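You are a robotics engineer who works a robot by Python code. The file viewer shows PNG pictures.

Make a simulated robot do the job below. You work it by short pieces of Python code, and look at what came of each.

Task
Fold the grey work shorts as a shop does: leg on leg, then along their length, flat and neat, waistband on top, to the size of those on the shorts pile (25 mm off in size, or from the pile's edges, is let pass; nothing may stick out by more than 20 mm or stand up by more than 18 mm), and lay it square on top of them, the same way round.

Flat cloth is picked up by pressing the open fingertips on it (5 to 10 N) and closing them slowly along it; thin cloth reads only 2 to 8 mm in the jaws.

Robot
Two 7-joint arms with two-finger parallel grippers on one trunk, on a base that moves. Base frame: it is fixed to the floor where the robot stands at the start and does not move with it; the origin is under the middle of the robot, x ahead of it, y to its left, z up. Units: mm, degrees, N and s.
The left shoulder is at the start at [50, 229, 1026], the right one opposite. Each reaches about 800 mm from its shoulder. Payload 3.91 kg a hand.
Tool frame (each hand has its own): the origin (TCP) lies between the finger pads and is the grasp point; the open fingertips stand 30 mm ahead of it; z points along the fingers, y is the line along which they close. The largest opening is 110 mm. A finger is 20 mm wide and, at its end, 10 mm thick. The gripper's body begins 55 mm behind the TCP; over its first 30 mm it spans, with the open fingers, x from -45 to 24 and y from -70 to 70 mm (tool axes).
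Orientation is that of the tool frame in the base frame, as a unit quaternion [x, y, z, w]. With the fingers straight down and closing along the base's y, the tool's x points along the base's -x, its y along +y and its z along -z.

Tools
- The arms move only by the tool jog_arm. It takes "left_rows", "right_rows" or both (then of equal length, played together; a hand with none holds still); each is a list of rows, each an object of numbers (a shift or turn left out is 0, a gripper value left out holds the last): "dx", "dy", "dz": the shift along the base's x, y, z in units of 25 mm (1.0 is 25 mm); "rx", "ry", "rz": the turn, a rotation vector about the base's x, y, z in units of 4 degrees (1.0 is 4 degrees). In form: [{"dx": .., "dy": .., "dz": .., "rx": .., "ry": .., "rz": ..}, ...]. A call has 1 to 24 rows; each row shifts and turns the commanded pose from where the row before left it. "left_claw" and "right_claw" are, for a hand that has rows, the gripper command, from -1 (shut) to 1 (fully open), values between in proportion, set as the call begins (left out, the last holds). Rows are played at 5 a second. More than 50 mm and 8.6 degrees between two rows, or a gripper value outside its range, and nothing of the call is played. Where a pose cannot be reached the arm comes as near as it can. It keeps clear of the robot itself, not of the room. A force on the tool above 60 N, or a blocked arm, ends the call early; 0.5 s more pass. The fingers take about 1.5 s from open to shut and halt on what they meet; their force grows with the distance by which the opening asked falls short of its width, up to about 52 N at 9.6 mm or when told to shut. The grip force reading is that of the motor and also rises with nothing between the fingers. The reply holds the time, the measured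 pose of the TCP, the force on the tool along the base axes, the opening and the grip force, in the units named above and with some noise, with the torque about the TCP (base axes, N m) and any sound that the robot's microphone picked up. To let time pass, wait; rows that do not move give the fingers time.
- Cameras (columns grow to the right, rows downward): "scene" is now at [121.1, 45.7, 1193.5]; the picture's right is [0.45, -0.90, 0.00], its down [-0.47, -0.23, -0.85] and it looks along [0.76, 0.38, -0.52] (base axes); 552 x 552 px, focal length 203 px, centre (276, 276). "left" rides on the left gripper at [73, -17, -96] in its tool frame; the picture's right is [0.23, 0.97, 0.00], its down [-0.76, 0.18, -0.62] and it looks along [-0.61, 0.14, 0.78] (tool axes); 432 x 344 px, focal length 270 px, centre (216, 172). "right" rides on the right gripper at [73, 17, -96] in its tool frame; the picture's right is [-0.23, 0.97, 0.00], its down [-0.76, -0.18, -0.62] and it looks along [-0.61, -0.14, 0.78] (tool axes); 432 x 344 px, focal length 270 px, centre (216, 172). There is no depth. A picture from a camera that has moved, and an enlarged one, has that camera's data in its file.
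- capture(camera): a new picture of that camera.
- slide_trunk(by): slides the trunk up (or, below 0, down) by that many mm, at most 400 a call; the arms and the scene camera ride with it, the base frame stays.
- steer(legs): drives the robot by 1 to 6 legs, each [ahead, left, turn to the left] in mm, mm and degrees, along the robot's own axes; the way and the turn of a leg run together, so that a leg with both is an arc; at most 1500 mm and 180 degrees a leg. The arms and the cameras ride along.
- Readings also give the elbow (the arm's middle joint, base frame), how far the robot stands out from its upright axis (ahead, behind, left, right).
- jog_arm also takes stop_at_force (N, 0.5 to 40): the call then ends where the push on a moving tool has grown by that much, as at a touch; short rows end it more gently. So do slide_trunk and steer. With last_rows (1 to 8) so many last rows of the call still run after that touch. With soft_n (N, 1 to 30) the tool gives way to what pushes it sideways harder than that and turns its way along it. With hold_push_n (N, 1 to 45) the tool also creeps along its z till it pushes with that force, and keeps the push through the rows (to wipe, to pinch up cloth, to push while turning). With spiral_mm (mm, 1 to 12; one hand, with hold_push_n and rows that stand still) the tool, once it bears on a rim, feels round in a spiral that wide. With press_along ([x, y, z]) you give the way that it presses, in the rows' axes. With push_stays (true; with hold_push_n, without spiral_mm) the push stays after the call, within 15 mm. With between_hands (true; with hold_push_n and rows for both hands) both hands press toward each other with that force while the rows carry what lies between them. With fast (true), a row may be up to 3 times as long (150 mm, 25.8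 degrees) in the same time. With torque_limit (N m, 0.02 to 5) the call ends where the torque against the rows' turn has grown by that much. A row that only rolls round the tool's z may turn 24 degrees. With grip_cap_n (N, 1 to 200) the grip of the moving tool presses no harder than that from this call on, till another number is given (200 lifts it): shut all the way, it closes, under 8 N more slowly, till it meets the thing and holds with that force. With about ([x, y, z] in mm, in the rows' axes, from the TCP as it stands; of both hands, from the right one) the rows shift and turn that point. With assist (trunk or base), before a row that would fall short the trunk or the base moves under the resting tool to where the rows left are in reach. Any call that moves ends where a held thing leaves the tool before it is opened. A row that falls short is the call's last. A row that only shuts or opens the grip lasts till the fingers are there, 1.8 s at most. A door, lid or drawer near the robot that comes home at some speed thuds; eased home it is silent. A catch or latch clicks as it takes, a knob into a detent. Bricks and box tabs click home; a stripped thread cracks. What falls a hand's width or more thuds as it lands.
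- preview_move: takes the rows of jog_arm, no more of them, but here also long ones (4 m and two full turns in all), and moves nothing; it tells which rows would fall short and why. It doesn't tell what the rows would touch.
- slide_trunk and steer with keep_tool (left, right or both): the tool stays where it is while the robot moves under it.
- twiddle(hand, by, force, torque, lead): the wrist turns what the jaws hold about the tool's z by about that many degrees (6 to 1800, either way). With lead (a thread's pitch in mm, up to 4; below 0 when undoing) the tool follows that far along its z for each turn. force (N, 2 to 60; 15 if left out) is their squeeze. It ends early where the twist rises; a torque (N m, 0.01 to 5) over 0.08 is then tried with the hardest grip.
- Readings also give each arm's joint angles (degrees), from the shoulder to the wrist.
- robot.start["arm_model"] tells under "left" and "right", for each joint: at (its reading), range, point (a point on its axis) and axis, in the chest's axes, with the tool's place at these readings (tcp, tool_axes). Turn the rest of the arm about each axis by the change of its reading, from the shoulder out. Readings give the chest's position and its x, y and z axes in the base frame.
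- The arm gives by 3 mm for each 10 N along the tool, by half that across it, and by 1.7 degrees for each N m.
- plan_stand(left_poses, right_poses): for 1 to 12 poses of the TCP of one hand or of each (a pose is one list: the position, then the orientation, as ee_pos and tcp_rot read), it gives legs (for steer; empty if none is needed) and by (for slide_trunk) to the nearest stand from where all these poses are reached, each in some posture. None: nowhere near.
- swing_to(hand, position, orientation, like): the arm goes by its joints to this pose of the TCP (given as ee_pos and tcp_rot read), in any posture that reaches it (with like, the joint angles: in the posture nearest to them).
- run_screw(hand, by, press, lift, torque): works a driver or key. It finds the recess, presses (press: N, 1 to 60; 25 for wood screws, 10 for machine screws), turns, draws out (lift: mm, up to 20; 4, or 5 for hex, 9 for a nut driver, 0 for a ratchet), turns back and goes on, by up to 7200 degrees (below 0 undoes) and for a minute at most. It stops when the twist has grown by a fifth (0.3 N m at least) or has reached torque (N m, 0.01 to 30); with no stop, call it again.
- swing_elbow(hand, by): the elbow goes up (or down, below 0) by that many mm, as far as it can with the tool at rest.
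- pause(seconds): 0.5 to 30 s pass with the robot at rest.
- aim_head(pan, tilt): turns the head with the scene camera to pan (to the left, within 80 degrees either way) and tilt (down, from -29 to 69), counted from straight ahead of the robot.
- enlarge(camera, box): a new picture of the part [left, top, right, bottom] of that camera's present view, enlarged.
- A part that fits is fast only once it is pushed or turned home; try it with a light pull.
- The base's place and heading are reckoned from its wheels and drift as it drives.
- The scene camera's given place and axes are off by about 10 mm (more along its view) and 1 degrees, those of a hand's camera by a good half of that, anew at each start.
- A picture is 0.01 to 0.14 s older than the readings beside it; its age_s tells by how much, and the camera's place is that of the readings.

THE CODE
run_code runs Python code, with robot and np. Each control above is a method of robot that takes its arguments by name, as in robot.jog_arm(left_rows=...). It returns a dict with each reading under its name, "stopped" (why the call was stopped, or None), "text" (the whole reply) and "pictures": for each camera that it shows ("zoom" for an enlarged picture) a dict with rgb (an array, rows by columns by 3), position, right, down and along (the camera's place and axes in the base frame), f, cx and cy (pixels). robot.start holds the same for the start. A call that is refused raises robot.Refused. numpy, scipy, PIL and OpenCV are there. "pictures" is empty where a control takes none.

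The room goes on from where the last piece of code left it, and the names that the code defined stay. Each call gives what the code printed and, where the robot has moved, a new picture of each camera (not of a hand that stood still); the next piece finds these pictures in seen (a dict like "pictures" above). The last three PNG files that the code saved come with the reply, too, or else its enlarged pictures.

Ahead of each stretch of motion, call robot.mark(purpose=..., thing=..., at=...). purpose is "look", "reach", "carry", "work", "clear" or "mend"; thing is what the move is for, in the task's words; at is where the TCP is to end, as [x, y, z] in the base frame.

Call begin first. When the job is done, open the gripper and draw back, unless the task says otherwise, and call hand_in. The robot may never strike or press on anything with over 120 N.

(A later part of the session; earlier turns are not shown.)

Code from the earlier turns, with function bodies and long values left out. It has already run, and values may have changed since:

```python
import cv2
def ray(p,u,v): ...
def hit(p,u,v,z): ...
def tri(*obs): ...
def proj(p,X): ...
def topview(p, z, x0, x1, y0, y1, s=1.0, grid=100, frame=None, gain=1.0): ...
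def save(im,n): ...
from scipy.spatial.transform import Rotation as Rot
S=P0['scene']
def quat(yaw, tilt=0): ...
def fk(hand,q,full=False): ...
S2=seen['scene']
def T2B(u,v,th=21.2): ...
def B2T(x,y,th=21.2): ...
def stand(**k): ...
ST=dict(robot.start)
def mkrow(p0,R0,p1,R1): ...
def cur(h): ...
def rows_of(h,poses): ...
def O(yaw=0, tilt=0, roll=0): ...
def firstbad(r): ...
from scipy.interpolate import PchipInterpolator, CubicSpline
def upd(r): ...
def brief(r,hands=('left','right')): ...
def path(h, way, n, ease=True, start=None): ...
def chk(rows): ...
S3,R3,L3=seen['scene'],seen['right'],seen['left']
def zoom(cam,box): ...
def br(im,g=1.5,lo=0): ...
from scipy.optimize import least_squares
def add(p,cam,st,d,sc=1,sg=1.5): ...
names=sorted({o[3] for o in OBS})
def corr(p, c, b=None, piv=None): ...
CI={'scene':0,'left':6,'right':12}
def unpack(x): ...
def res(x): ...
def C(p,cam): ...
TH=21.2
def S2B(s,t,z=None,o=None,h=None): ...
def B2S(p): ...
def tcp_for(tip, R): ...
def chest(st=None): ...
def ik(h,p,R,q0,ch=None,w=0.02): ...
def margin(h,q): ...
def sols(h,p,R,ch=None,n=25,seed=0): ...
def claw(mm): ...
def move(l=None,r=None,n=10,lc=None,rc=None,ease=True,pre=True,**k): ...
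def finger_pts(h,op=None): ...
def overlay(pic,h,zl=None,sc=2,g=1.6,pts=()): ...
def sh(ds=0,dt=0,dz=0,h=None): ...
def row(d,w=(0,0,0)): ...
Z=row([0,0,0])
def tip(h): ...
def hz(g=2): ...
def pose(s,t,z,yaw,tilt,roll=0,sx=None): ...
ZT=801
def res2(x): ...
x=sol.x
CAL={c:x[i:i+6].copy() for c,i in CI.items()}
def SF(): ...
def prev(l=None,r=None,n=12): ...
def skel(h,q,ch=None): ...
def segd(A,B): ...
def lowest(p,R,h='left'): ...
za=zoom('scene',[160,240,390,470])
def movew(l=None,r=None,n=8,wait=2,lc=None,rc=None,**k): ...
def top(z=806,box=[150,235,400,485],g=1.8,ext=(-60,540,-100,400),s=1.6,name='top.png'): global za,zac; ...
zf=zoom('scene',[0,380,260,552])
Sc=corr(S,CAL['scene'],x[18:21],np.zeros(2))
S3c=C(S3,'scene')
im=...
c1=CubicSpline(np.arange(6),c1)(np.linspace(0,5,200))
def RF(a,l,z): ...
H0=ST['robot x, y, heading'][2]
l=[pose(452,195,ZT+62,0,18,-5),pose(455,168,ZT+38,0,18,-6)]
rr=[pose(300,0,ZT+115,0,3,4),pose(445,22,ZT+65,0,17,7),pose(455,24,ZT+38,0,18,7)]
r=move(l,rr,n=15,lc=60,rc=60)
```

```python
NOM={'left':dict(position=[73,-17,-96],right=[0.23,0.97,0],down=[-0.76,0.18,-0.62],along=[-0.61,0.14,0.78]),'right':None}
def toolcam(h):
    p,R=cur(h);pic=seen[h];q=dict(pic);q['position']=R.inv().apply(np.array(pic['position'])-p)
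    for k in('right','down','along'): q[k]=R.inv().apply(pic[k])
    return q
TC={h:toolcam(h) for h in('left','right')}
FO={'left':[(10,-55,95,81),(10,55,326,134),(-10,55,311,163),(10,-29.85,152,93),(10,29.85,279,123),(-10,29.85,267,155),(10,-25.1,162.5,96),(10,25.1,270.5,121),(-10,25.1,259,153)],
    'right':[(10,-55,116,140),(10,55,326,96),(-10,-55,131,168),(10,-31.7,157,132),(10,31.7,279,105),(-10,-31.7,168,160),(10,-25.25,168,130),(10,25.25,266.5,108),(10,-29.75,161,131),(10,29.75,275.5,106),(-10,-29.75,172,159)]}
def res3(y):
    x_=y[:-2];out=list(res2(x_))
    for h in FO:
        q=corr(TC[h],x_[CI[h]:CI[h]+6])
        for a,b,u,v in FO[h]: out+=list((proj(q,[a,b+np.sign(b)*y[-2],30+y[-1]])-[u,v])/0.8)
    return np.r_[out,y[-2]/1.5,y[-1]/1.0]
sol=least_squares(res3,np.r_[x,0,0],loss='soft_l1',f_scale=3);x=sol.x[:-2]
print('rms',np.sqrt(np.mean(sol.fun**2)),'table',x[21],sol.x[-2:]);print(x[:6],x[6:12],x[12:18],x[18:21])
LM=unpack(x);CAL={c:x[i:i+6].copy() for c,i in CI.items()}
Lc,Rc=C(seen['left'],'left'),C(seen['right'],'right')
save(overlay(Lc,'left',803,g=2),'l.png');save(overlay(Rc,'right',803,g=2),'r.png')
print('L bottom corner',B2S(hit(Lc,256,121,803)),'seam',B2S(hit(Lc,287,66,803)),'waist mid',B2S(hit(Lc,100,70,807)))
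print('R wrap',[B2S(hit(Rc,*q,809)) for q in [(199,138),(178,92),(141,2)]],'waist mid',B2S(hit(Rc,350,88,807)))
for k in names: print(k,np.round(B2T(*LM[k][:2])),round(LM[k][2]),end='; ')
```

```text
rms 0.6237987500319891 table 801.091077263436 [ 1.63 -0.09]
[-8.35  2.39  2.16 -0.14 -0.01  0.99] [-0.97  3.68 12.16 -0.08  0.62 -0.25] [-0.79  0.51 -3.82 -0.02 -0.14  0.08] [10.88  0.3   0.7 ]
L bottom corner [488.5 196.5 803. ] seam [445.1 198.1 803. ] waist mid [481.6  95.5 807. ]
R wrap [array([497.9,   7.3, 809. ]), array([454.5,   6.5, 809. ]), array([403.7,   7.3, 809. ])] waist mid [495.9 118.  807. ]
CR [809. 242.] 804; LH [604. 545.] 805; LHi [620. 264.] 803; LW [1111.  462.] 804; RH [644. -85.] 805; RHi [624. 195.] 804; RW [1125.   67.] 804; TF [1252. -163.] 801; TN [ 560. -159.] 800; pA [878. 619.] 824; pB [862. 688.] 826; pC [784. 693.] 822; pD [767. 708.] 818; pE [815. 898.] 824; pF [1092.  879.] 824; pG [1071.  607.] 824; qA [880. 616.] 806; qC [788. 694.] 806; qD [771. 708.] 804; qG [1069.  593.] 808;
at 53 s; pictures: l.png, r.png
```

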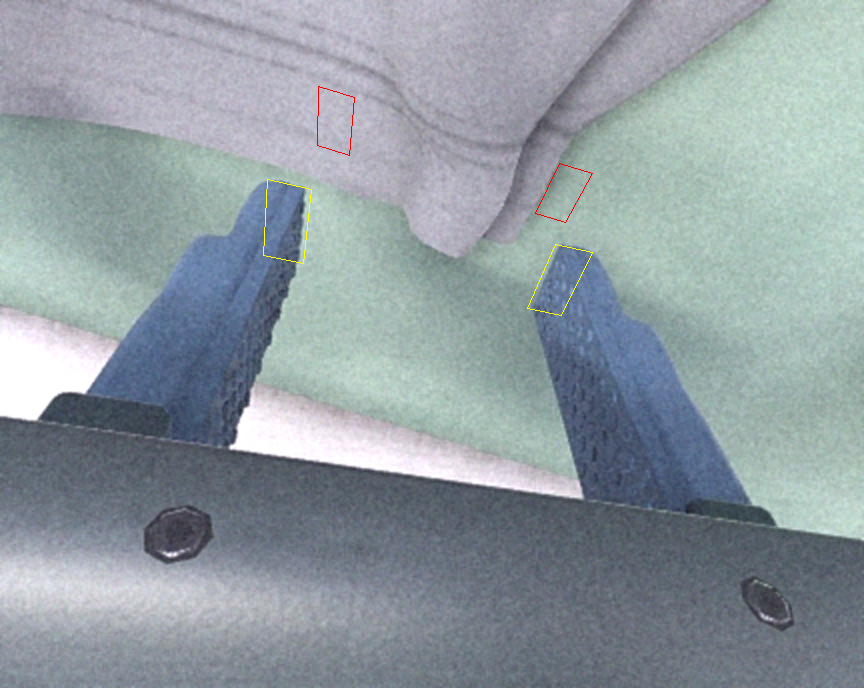

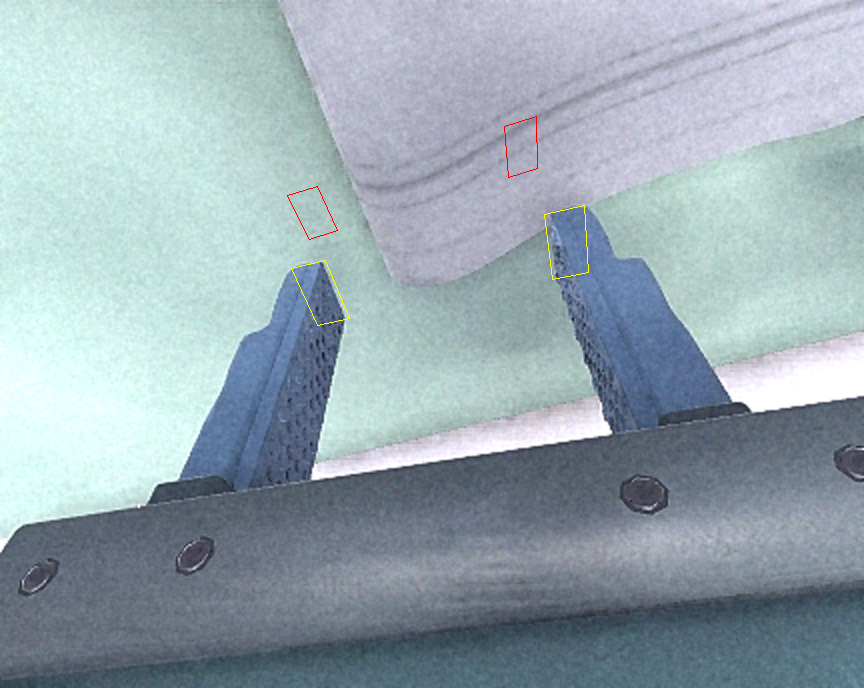

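```python
l=[pose(456,168,ZT+9,0,18,-6)]
rr=[pose(459,30,ZT+11,0,18,7)]
r=move(l,rr,n=4)
r=upd(robot.jog_arm(left_rows=[Z]*7,right_rows=[Z]*7,hold_push_n=7,press_along=[0,0,-1]));brief(r)
def ftips(h):
    p,R=cur(h);op=ST[h+'_opening'];M=R.as_matrix();sx=-np.sign(M[2,0])
    return [B2S(p+R.apply([10*sx,sy*op/2,30])) for sy in(1,-1)]
print(ftips('left'),ftips('right'));hz(2.2)
```

```text
t 54.7 stopped None base [261.6, 430.9, 24.7] chest z 1023.4
  left [833.8, 785.8, 841.2] [-0.222, 0.961, -0.017, 0.164] F [0.4, 0.4, 0.1] M [-0.05, 0.09, -0.03] open 59.7 gf 0.0 q [89.8, 10.2, -90.2, 46.9, 83.6, -71.8, 38.9]
  right [898.8, 656.0, 843.8] [-0.205, 0.964, 0.093, 0.139] F [0.0, 0.4, -0.3] M [-0.04, -0.01, -0.02] open 59.5 gf 0.1 q [96.5, 5.3, -108.2, 42.0, -77.5, 64.5, -143.3]
  >> ["left joints allow a turn about the tool's z of: [210.0, -130.0]", "right joints allow a turn about the tool's z of: [320.0, -30.0]", 'stops so far: 1']
t 56.3 stopped None base [261.6, 430.9, 24.7] chest z 1023.5
  left [833.5, 785.5, 832.8] [-0.221, 0.961, -0.014, 0.167] F [0.2, 0.5, 7.1] M [0.05, 0.14, -0.03] open 59.5 gf 0.0 q [88.9, 10.1, -90.3, 46.8, 82.7, -70.9, 39.1]
  right [898.5, 655.8, 839.1] [-0.206, 0.964, 0.091, 0.143] F [-0.1, 1.3, 7.0] M [-0.23, -0.1, -0.03] open 59.5 gf 0.0 q [96.0, 5.2, -108.5, 42.0, -77.9, 63.9, -143.1]
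  >> ["left joints allow a turn about the tool's z of: [210.0, -130.0]", "right joints allow a turn about the tool's z of: [320.0, -30.0]", 'stops so far: 1']
[array([455.5, 197.6, 798.3]), array([455.2, 138.4, 804.3])] [array([458.8,  59.4, 811.2]), array([458.8,   0.3, 804.2])]
at 56 s; pictures: scene, right, left, l.png, r.png
```

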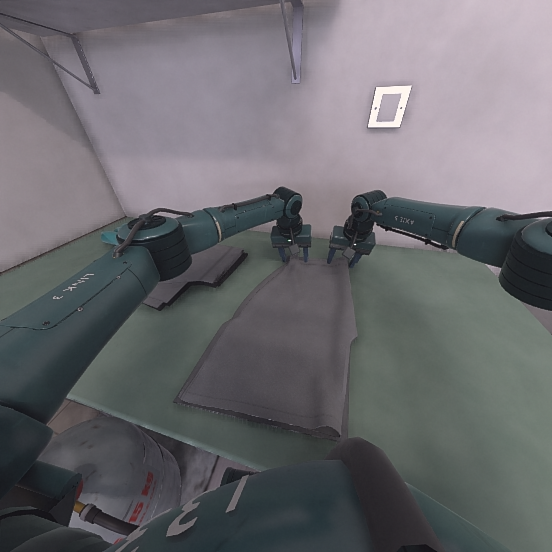

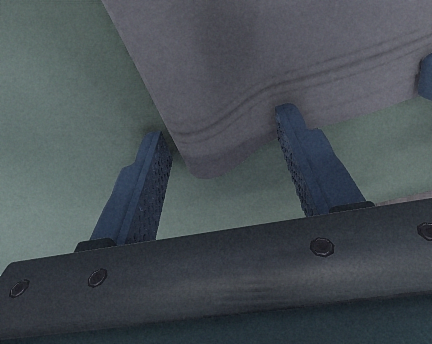

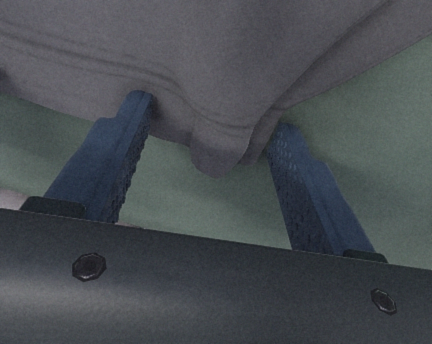

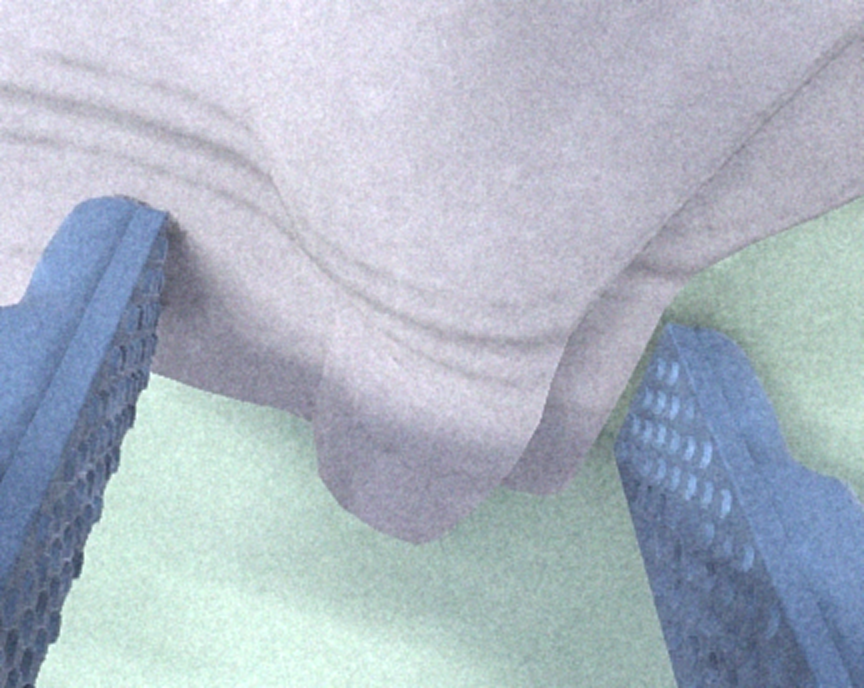

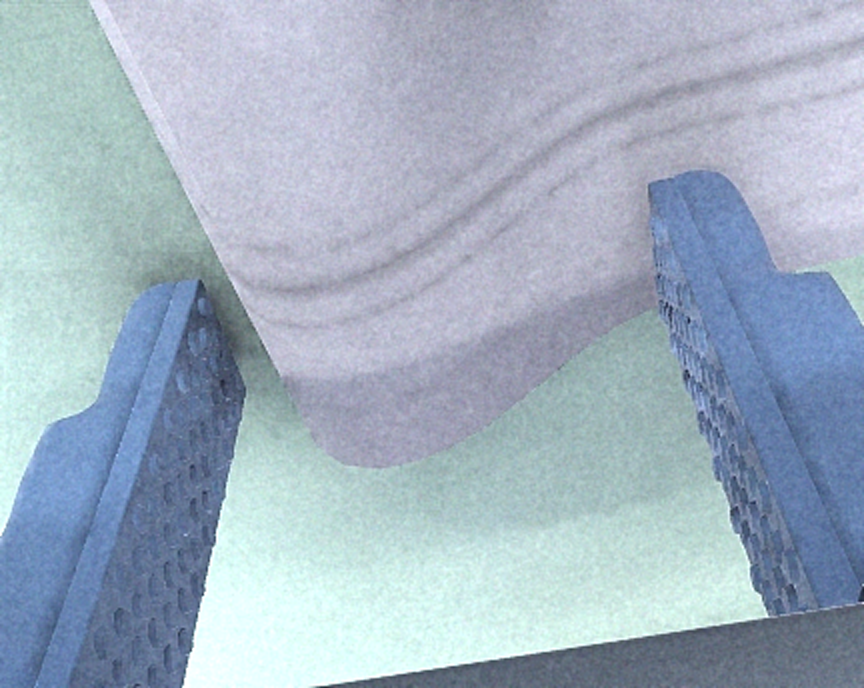

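```python
def tipshift(h,d,droll,n,h_=None):
    # rows that shift the fingertips by d and roll the hand about them (axis: s)
    p,R=cur(h);t0=tip(h);out=[];ax=sh(1,0,0,h_);pp,RR_=p,R
    for i in range(1,n+1):
        Q=Rot.from_rotvec(ax*np.radians(droll*i/n));p1=t0+np.array(d)*i/n+Q.apply(p-t0);R1=Q*R
        out.append(mkrow(pp,RR_,p1,R1));pp,RR_=p1,R1
    return out
r=upd(robot.jog_arm(left_rows=tipshift('left',sh(0,-13,0),-3.5,2)+[Z],right_rows=tipshift('right',sh(0,13,0),2,2)+[Z],left_claw=claw(33),right_claw=claw(33),hold_push_n=7,press_along=[0,0,-1]));brief(r)
print(ftips('left'),ftips('right'));hz(2.2)
```

```text
t 57.9 stopped None base [261.6, 431.0, 24.7] chest z 1023.4
  left [838.3, 776.2, 832.0] [-0.23, 0.957, -0.042, 0.171] F [-3.5, 1.3, 7.3] M [0.04, 0.23, 0.01] open 33.9 gf 0.2 q [88.0, 9.9, -88.6, 46.4, 83.7, -69.6, 39.4]
  right [894.2, 665.4, 838.3] [-0.202, 0.964, 0.108, 0.138] F [1.7, -1.9, 6.6] M [-0.19, -0.11, 0.03] open 34.2 gf 0.5 q [95.4, 4.5, -107.5, 41.1, -77.3, 63.2, -143.0]
  >> ["left joints allow a turn about the tool's z of: [210.0, -130.0]", "right joints allow a turn about the tool's z of: [320.0, -30.0]", 'stops so far: 1']
[array([455.5, 172.4, 798.1]), array([455.7, 139. , 803.5])] [array([459. ,  58.4, 809.7]), array([458.9,  24.6, 804.4])]
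at 58 s; pictures: scene, right, left, l.png, r.png
```

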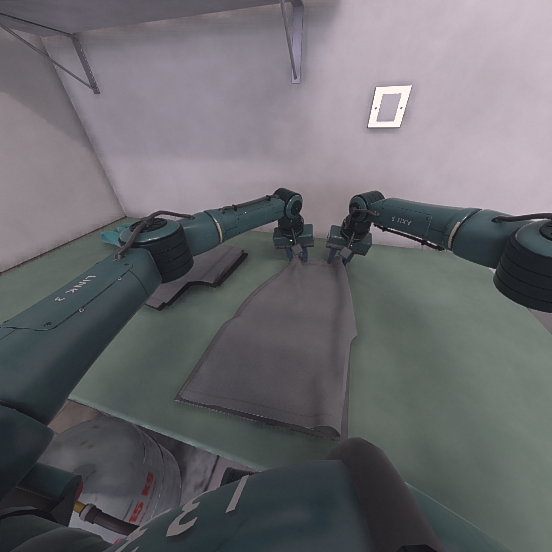

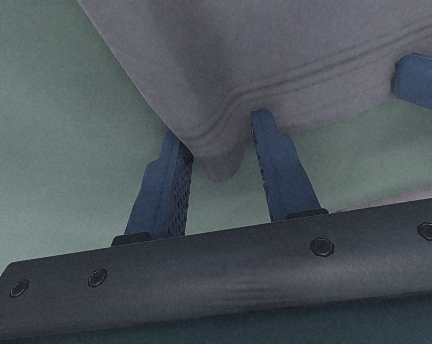

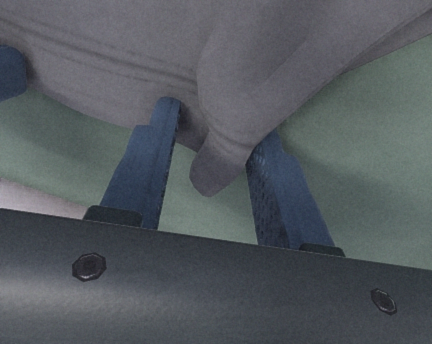

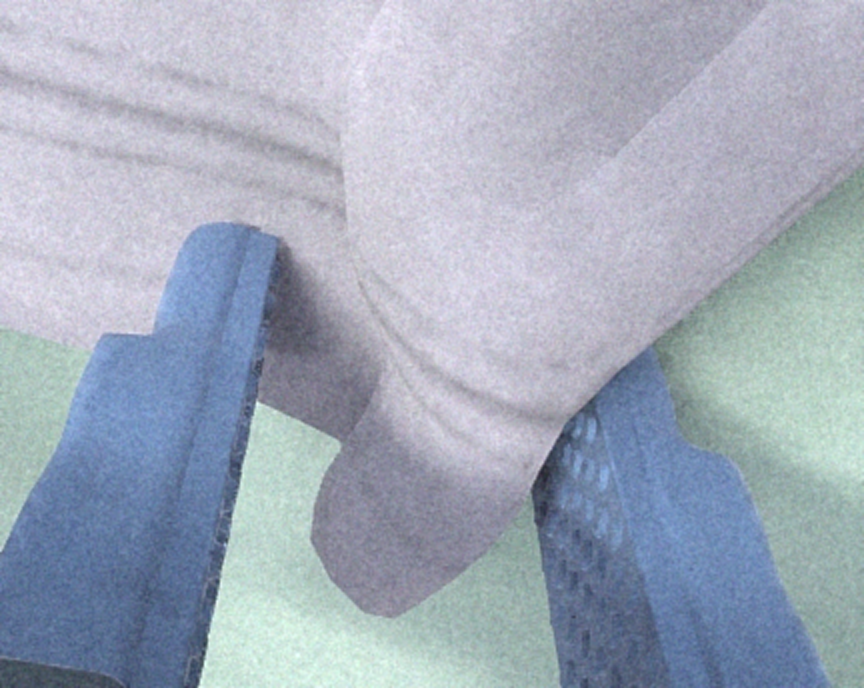

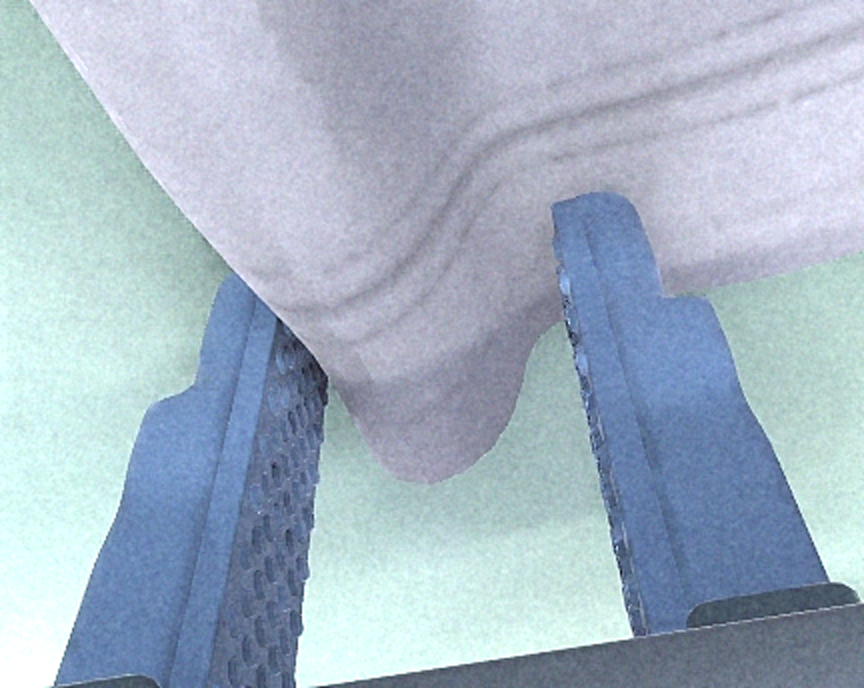

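```python
wl=tipshift('left',sh(0,-6,0),-9.5,3)+[Z]*3;wr=tipshift('right',sh(0,6,0),10,3)+[Z]*3
t=robot.preview_move(left_rows=wl,right_rows=wr)['text'];print(t)
if 'fall short' not in t:
    r=upd(robot.jog_arm(left_rows=wl,right_rows=wr,left_claw=-1,right_claw=-1,hold_push_n=6,press_along=[0,0,-1]));brief(r)
    print(ftips('left'),ftips('right'));hz(2.2)
```

```text
every row is in reach
t 59.4 stopped None base [261.6, 430.9, 24.7] chest z 1023.4
  left [838.1, 776.0, 830.5] [-0.24, 0.945, -0.12, 0.185] F [-4.1, 2.6, 6.3] M [-0.03, 0.16, -0.06] open 7.3 gf 47.7 q [85.1, 13.8, -83.8, 49.2, 87.2, -65.6, 37.8]
  right [894.0, 666.9, 837.8] [-0.187, 0.956, 0.191, 0.12] F [1.3, -0.8, 5.2] M [-0.05, -0.05, -0.02] open 7.9 gf 27.4 q [93.3, 9.7, -102.9, 45.1, -74.0, 58.1, -144.4]
  >> ["left joints allow a turn about the tool's z of: [210.0, -130.0]", "right joints allow a turn about the tool's z of: [330.0, -20.0]", 'stops so far: 1']
[array([455.2, 154.1, 799.3]), array([455.3, 147.2, 801.6])] [array([459.6,  52. , 809.1]), array([459.6,  44.5, 806.6])]
at 59 s; pictures: scene, right, left, l.png, r.png
```

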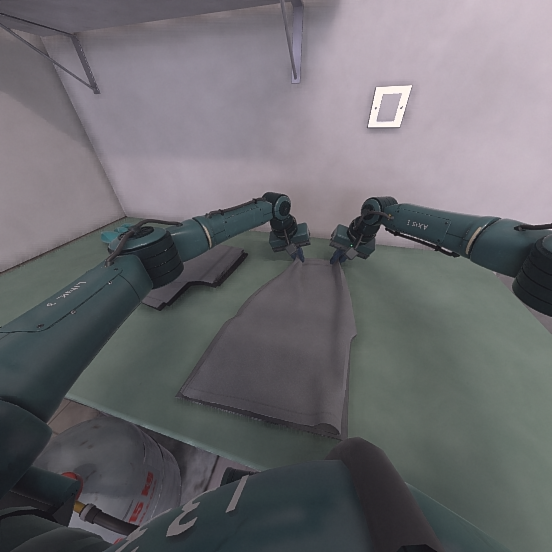

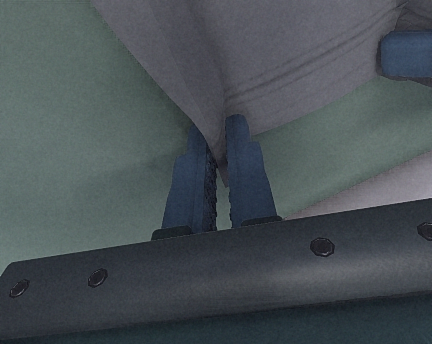

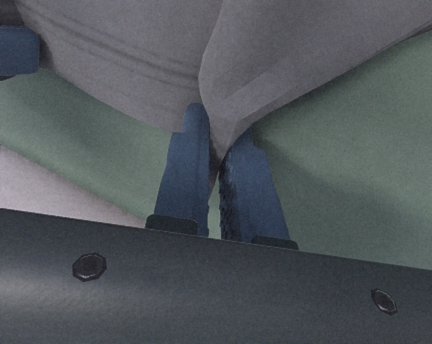

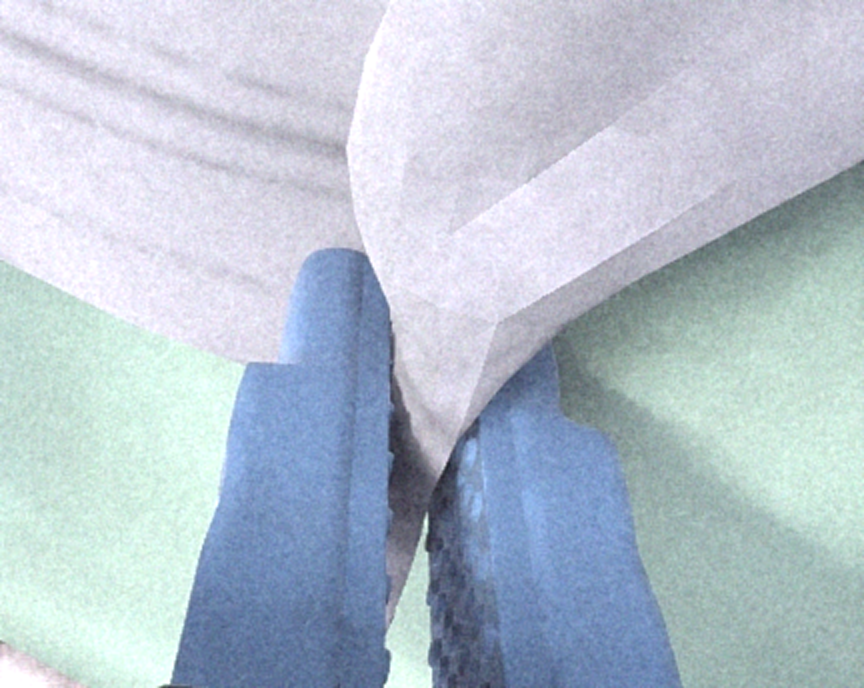

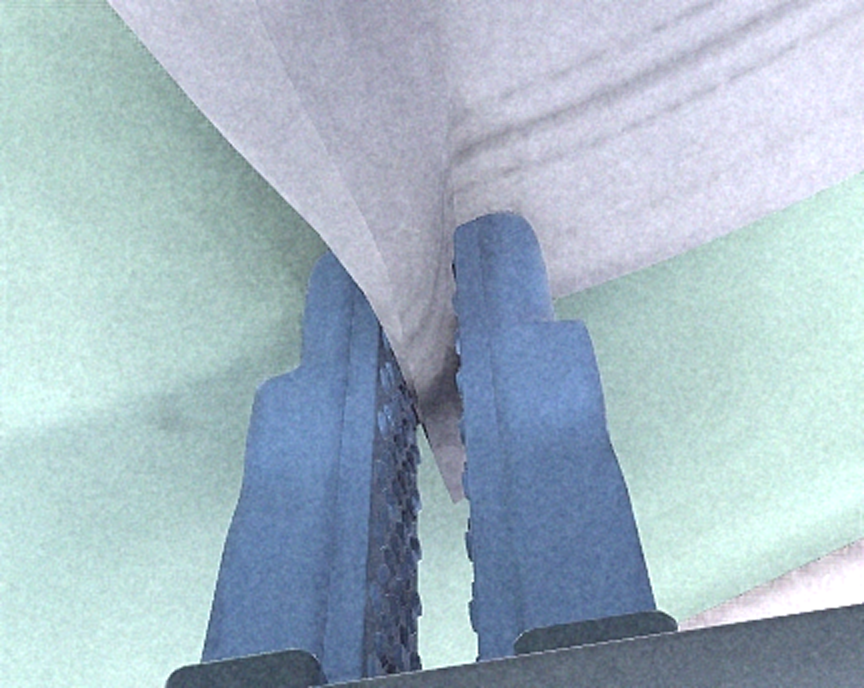

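```python
G={h:(tip(h),cur(h)) for h in('left','right')}
def fpose(h,s,dz,dtilt,dt=0):
    t0,(p,R)=G[h];Q=Rot.from_rotvec(sh(0,1,0)*np.radians(-dtilt));b=B2S(t0)
    t1=S2B(s+b[0]-457,b[1]+dt,t0[2]+dz)
    return (t1+Q.apply(p-t0),Q*R)
W=[(450,16,1),(400,68,9),(330,138,20),(270,183,28),(208,203,35)]
robot.mark(purpose="work",thing="grey work shorts: fold along their length, waistband on top",at=np.round(fpose('right',-30,12,65)[0]).tolist())
r=move([fpose('left',*w) for w in W],[fpose('right',*w) for w in W],n=17)
save(overlay(zoom('scene',[150,190,430,470]),None,g=1.8,sc=1.7),'s.png')
```

```text
t 63.3 stopped None base [261.6, 430.9, 24.7] chest z 1026.1
  left [598.7, 661.6, 1024.0] [-0.17, 0.867, -0.065, 0.463] F [0.7, 1.0, -1.0] M [-0.14, 0.12, -0.07] open 7.0 gf 46.0 q [105.3, 42.5, -78.7, 138.3, 59.5, -82.0, 96.7]
  right [652.9, 553.2, 1030.8] [-0.216, 0.855, 0.257, 0.394] F [0.0, 0.6, -0.8] M [-0.02, 0.0, -0.08] open 7.6 gf 26.3 q [132.1, 38.7, -104.4, 136.0, -115.9, 63.8, -72.8]
  >> ["left joints allow a turn about the tool's z of: [300.0, -100.0]", "right joints allow a turn about the tool's z of: [280.0, -120.0]", 'stops so far: 1']
at 64 s; pictures: scene, right, left, s.png
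```

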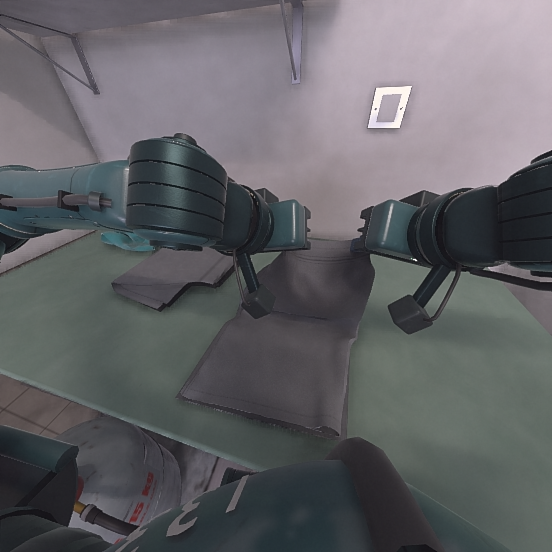

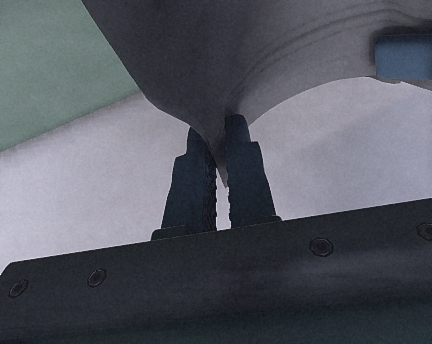

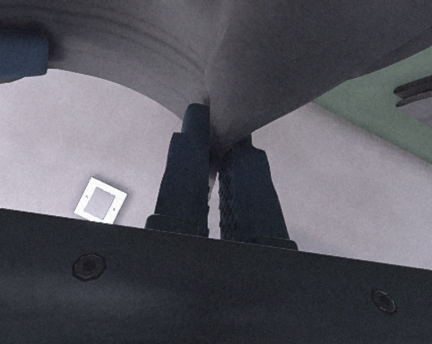

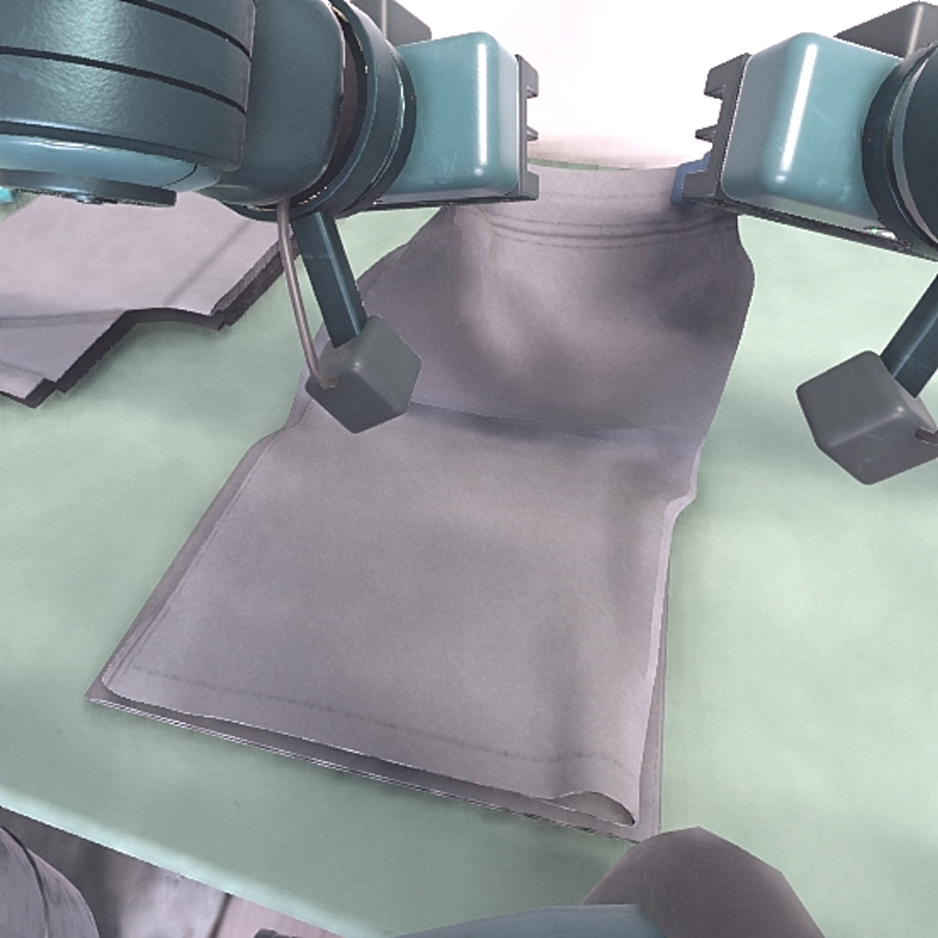

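```python
top(z=804,box=[160,280,380,460]);
r=upd(robot.steer(legs=[[-15,-60,0],[-245,-10,0]],keep_tool='both'));brief(r)
print(B2S(tip('left')),B2S(tip('right')),B2S(r['robot x, y, heading'][:2]))
```

```text
t 71.2 stopped None base [57.7, 256.1, 25.1] chest z 1025.8
  left [601.0, 657.8, 1023.6] [-0.169, 0.866, -0.062, 0.466] F [0.7, 1.1, -0.7] M [-0.15, 0.15, -0.07] open 7.0 gf 46.4 q [97.4, 36.8, -82.2, 84.0, 66.8, -53.2, 52.0]
  right [655.4, 550.6, 1030.4] [-0.216, 0.856, 0.256, 0.394] F [0.1, 0.6, -0.5] M [-0.03, 0.03, -0.08] open 7.6 gf 26.5 q [113.6, 12.3, -107.2, 70.8, -104.4, 43.0, -110.3]
  >> ['stops so far: 1']
[207.6 144.6 999. ] [ 211.1   45.  1005.8] [-472.1   23.3]
at 71 s; pictures: scene, left, top.png
```

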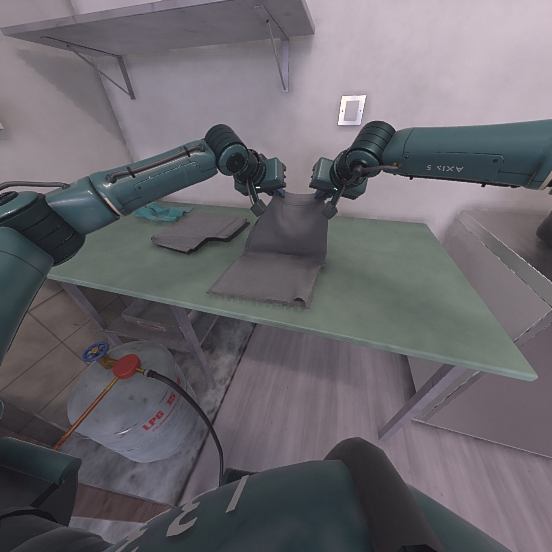

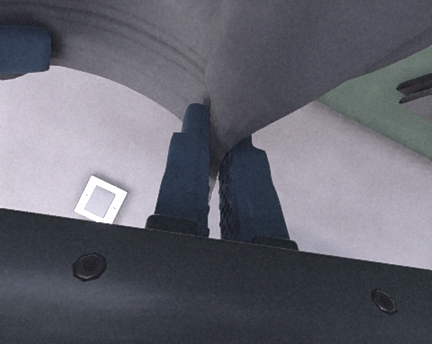

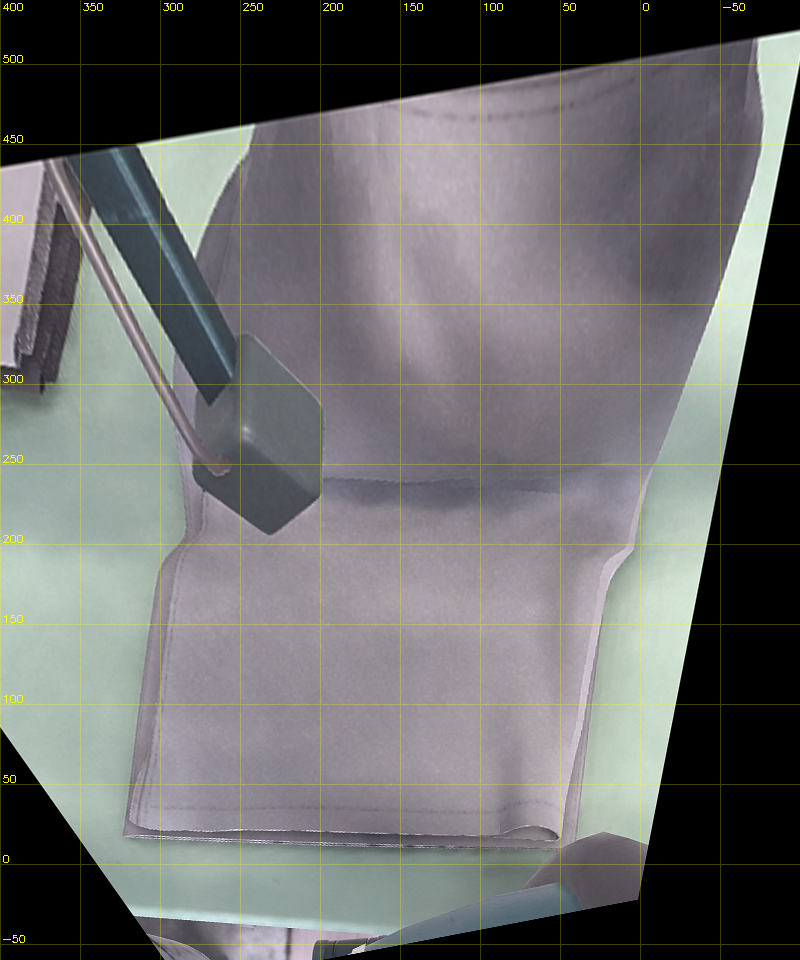

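```python
S7=seen['scene'];S7base=list(ST['robot x, y, heading'])
top(z=804,box=[140,195,340,330],ext=(-100,400,-100,500),s=1.6)
zp7=zoom('scene',[145,190,255,290]);save(topview(C(zp7,'scene'),824,700,1150,550,1000,2,frame=(0,0,TH),gain=1.5,grid=50),'pile.png')
S7c=C(S7,'scene')
save(topview(S7c,10,-100,900,-300,1200,.6,frame=(0,0,TH),gain=1.4,grid=100),'floor.png')
```

```text
at 72 s; pictures: top.png, pile.png, floor.png
```

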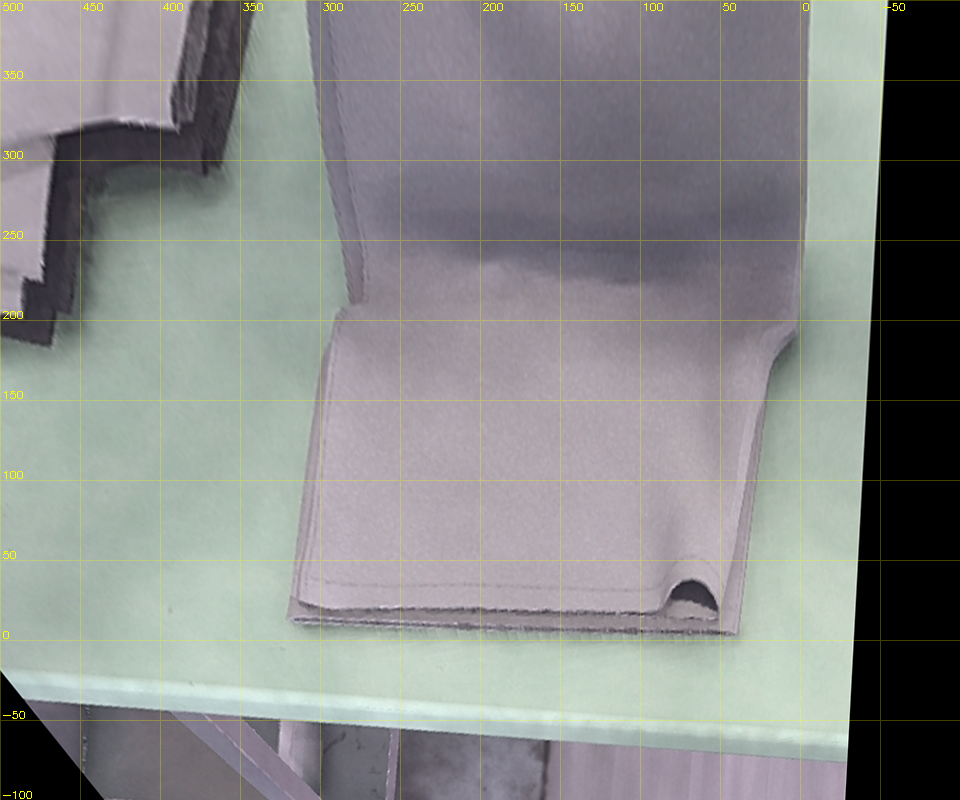

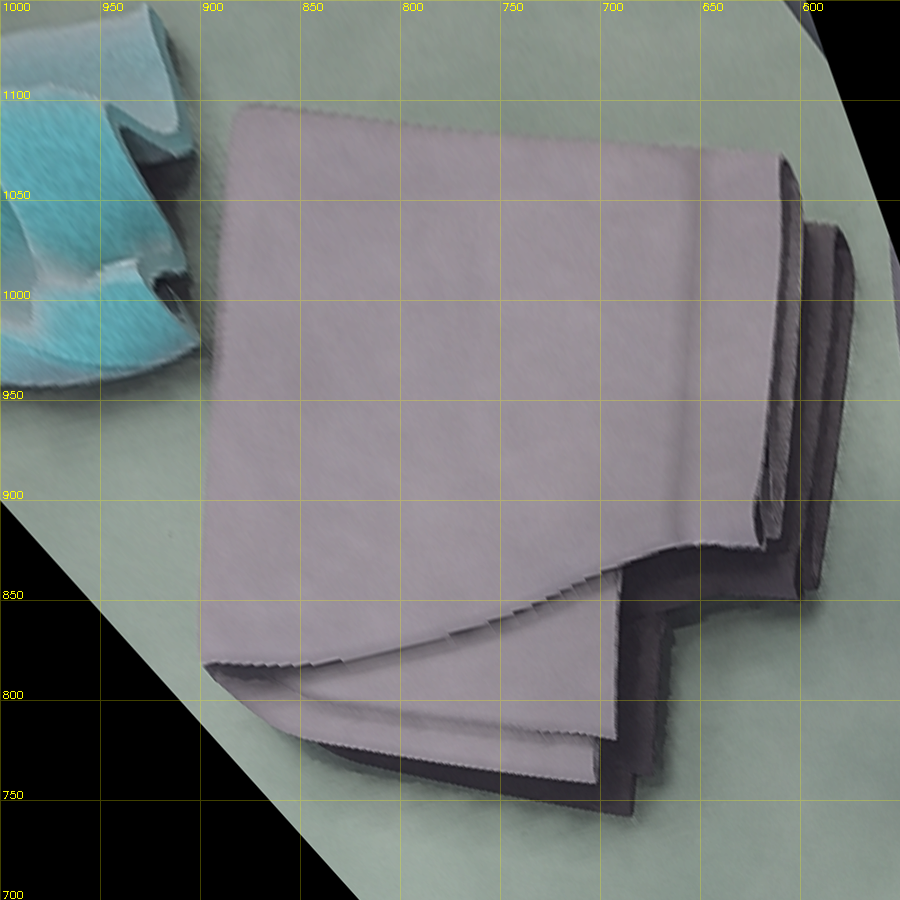

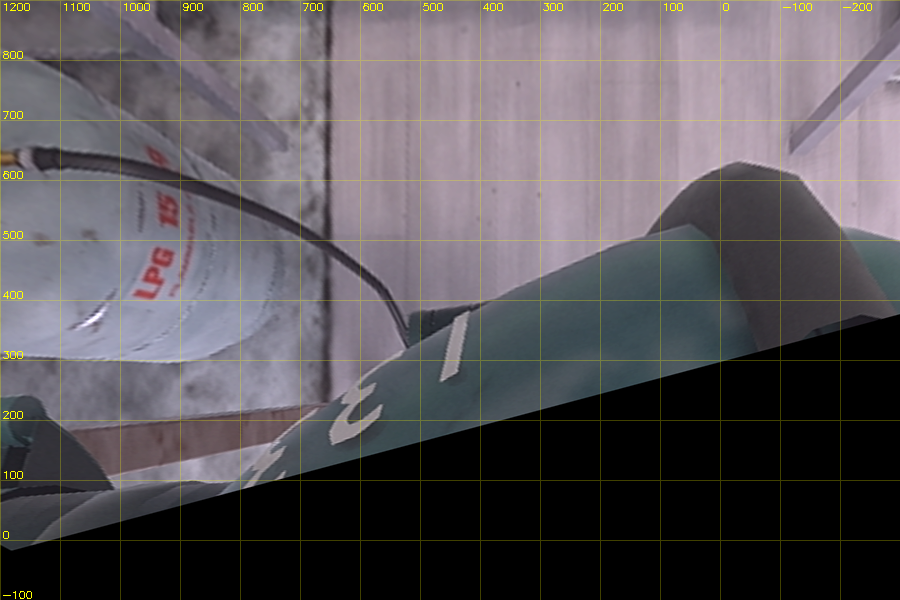

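```python
def bodypts(p,R,h):
    sy=-1 if h=='left' else 1
    pts=[[x_,y_,z_] for x_ in(-45,24) for y_ in(-70,70) for z_ in(-55,-90)]+[[73+dx,17*sy+dy,-96+dz] for dx in(-25,25) for dy in(-25,25) for dz in(-25,25)]+[[x_,y_,-190] for x_ in(-55,55) for y_ in(-55,55)]
    return p+R.apply(pts)
def tclear(p,R,h,ztop=803):
    P=bodypts(p,R,h);u=np.array([B2T(*q[:2])[0] for q in P])
    return np.maximum(P[:,2]-ztop,553-u).min()
W=[(100,185,48,-3),(25,130,58,-3),(-10,68,64,-3),(-18,30,67,-3)]
lw=[fpose('left',*w) for w in W];rw=[fpose('right',*w) for w in W]
print([round(tclear(*q,'left')) for q in path('left',lw,16)],[round(tclear(*q,'right')) for q in path('right',rw,16)])
print(prev(lw,rw,16))
```

```text
[178, 174, 168, 161, 151, 141, 127, 107, 84, 61, 50, 59, 56, 38, 31, 32] [185, 181, 175, 167, 157, 147, 133, 113, 90, 67, 45, 42, 48, 44, 30, 17]
right hand would fall short: row 15, 16 (row 15: joint 3, 5 at its end (1 is at the shoulder); short by 9.0 mm and 1.0 degrees; another posture of the arm reaches the last pose; with assist the robot looks for a place from which the rows are in reach)
at 72 s; pictures: scene
```

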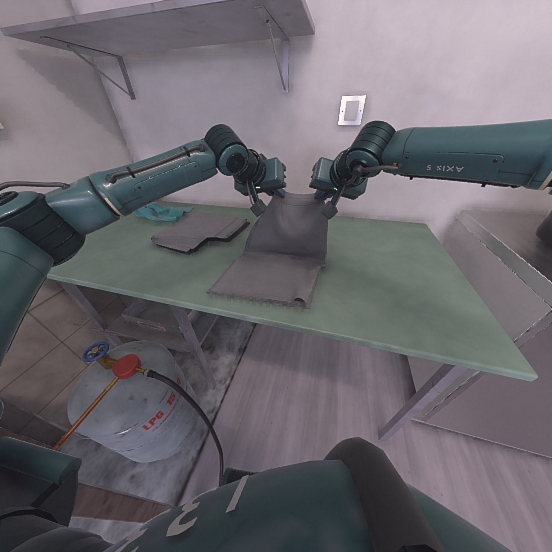

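```python
for T in (67,62,58,54):
    W=[(100,185,46,-3),(25,130,min(T,54),-3),(-10,68,T-2,-3),(-18,30,T,-3),(-32,14,T,-3)]
    lw=[fpose('left',*w) for w in W];rw=[fpose('right',*w) for w in W]
    print(T,min(round(tclear(*q,'right')) for q in path('right',rw,16)),min(round(tclear(*q,'left')) for q in path('left',lw,16)),prev(lw,rw,18)[:150])
print(ST['right_elbow'],ST['left_elbow'])
for q in sols('right',*fpose('right',-32,14,67,-3),n=20)[:8]: print(q,round(margin('right',q)),fk('right',q,True)[2][3])
```

```text
67 12 31 right hand would fall short: row 15, 16 (row 15: joint 3, 5 at its end (1 is at the shoulder); short by 9.0 mm and 1.0 degrees; another posture of the
62 16 32 right hand would fall short: row 17 (row 17: joint 3, 5 at its end (1 is at the shoulder); short by 13.0 mm and 0.0 degrees; another posture of the ar
58 20 32 every row is in reach
54 24 33 every row is in reach
[474.1, 144.1, 1143.1] [167.0, 745.9, 1062.0]
[ 56.33  24.74 -99.76 124.65 -35.37 -85.09  97.98] 19 [ 289.32 -340.86 -163.43]
[ 14.44  17.7  -60.73 124.65 -45.47 -57.9   65.52] 19 [ 134.46 -306.68 -288.67]
[ 53.01  25.16 -96.64 124.66 143.35  83.24 -84.58] 19 [ 279.46 -342.87 -175.71]
[  14.93   17.96  -61.18  124.66  134.56   58.29 -114.03] 19 [ 136.73 -307.93 -287.65]
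[  -9.74   -2.8   -39.35  124.67  141.69   35.5  -147.63] 19 [  13.02 -201.24 -307.18]
[  80.64   15.84 -122.25  124.65  -22.34  -97.38  119.97] 18 [ 347.07 -297.39  -59.74]
[-23.26 -22.45 -28.92 124.66 -10.82 -24.62 -12.63] 1 [ -45.6  -101.73 -266.76]
[ 109.48  -13.56 -147.    124.66    7.4  -103.15  162.52] 0 [ 337.29 -145.79   83.89]
at 72 s; pictures: scene
```

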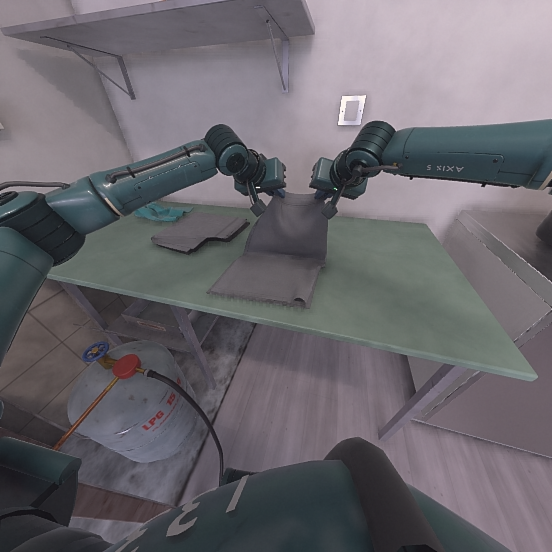

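```python
T=58
W=[(100,185,46,-3),(25,130,54,-3),(-8,68,T-1,-3),(-16,30,T,-3)]
r=move([fpose('left',*w) for w in W],[fpose('right',*w) for w in W],n=16)
if r:
    print(B2S(tip('left')),B2S(tip('right')))
    top(z=812,box=[170,230,350,370],ext=(-120,300,-60,380),s=2);save(overlay(za,None,g=1.8,sc=1.7),'s.png')
```

```text
t 75.3 stopped None base [57.7, 256.1, 25.1] chest z 1025.8
  left [387.4, 560.3, 846.8] [-0.119, 0.771, -0.014, 0.625] F [0.5, 1.4, 0.6] M [-0.17, 0.14, -0.17] open 7.0 gf 46.3 q [61.8, 59.3, -96.4, 139.7, -22.7, -65.3, 103.3]
  right [444.4, 452.2, 853.9] [-0.224, 0.745, 0.283, 0.561] F [0.1, -0.1, 0.6] M [-0.02, 0.07, -0.05] open 7.6 gf 26.9 q [123.8, -15.5, -146.2, 126.6, -163.7, 84.7, -8.9]
  >> ["left joints allow a turn about the tool's z of: [310.0, -170.0]", "right joints allow a turn about the tool's z of: [180.0, -160.0]", 'stops so far: 1']
[-18.9 147.9 830.7] [-13.4  45.9 838. ]
at 75 s; pictures: scene, right, left, top.png, s.png
```

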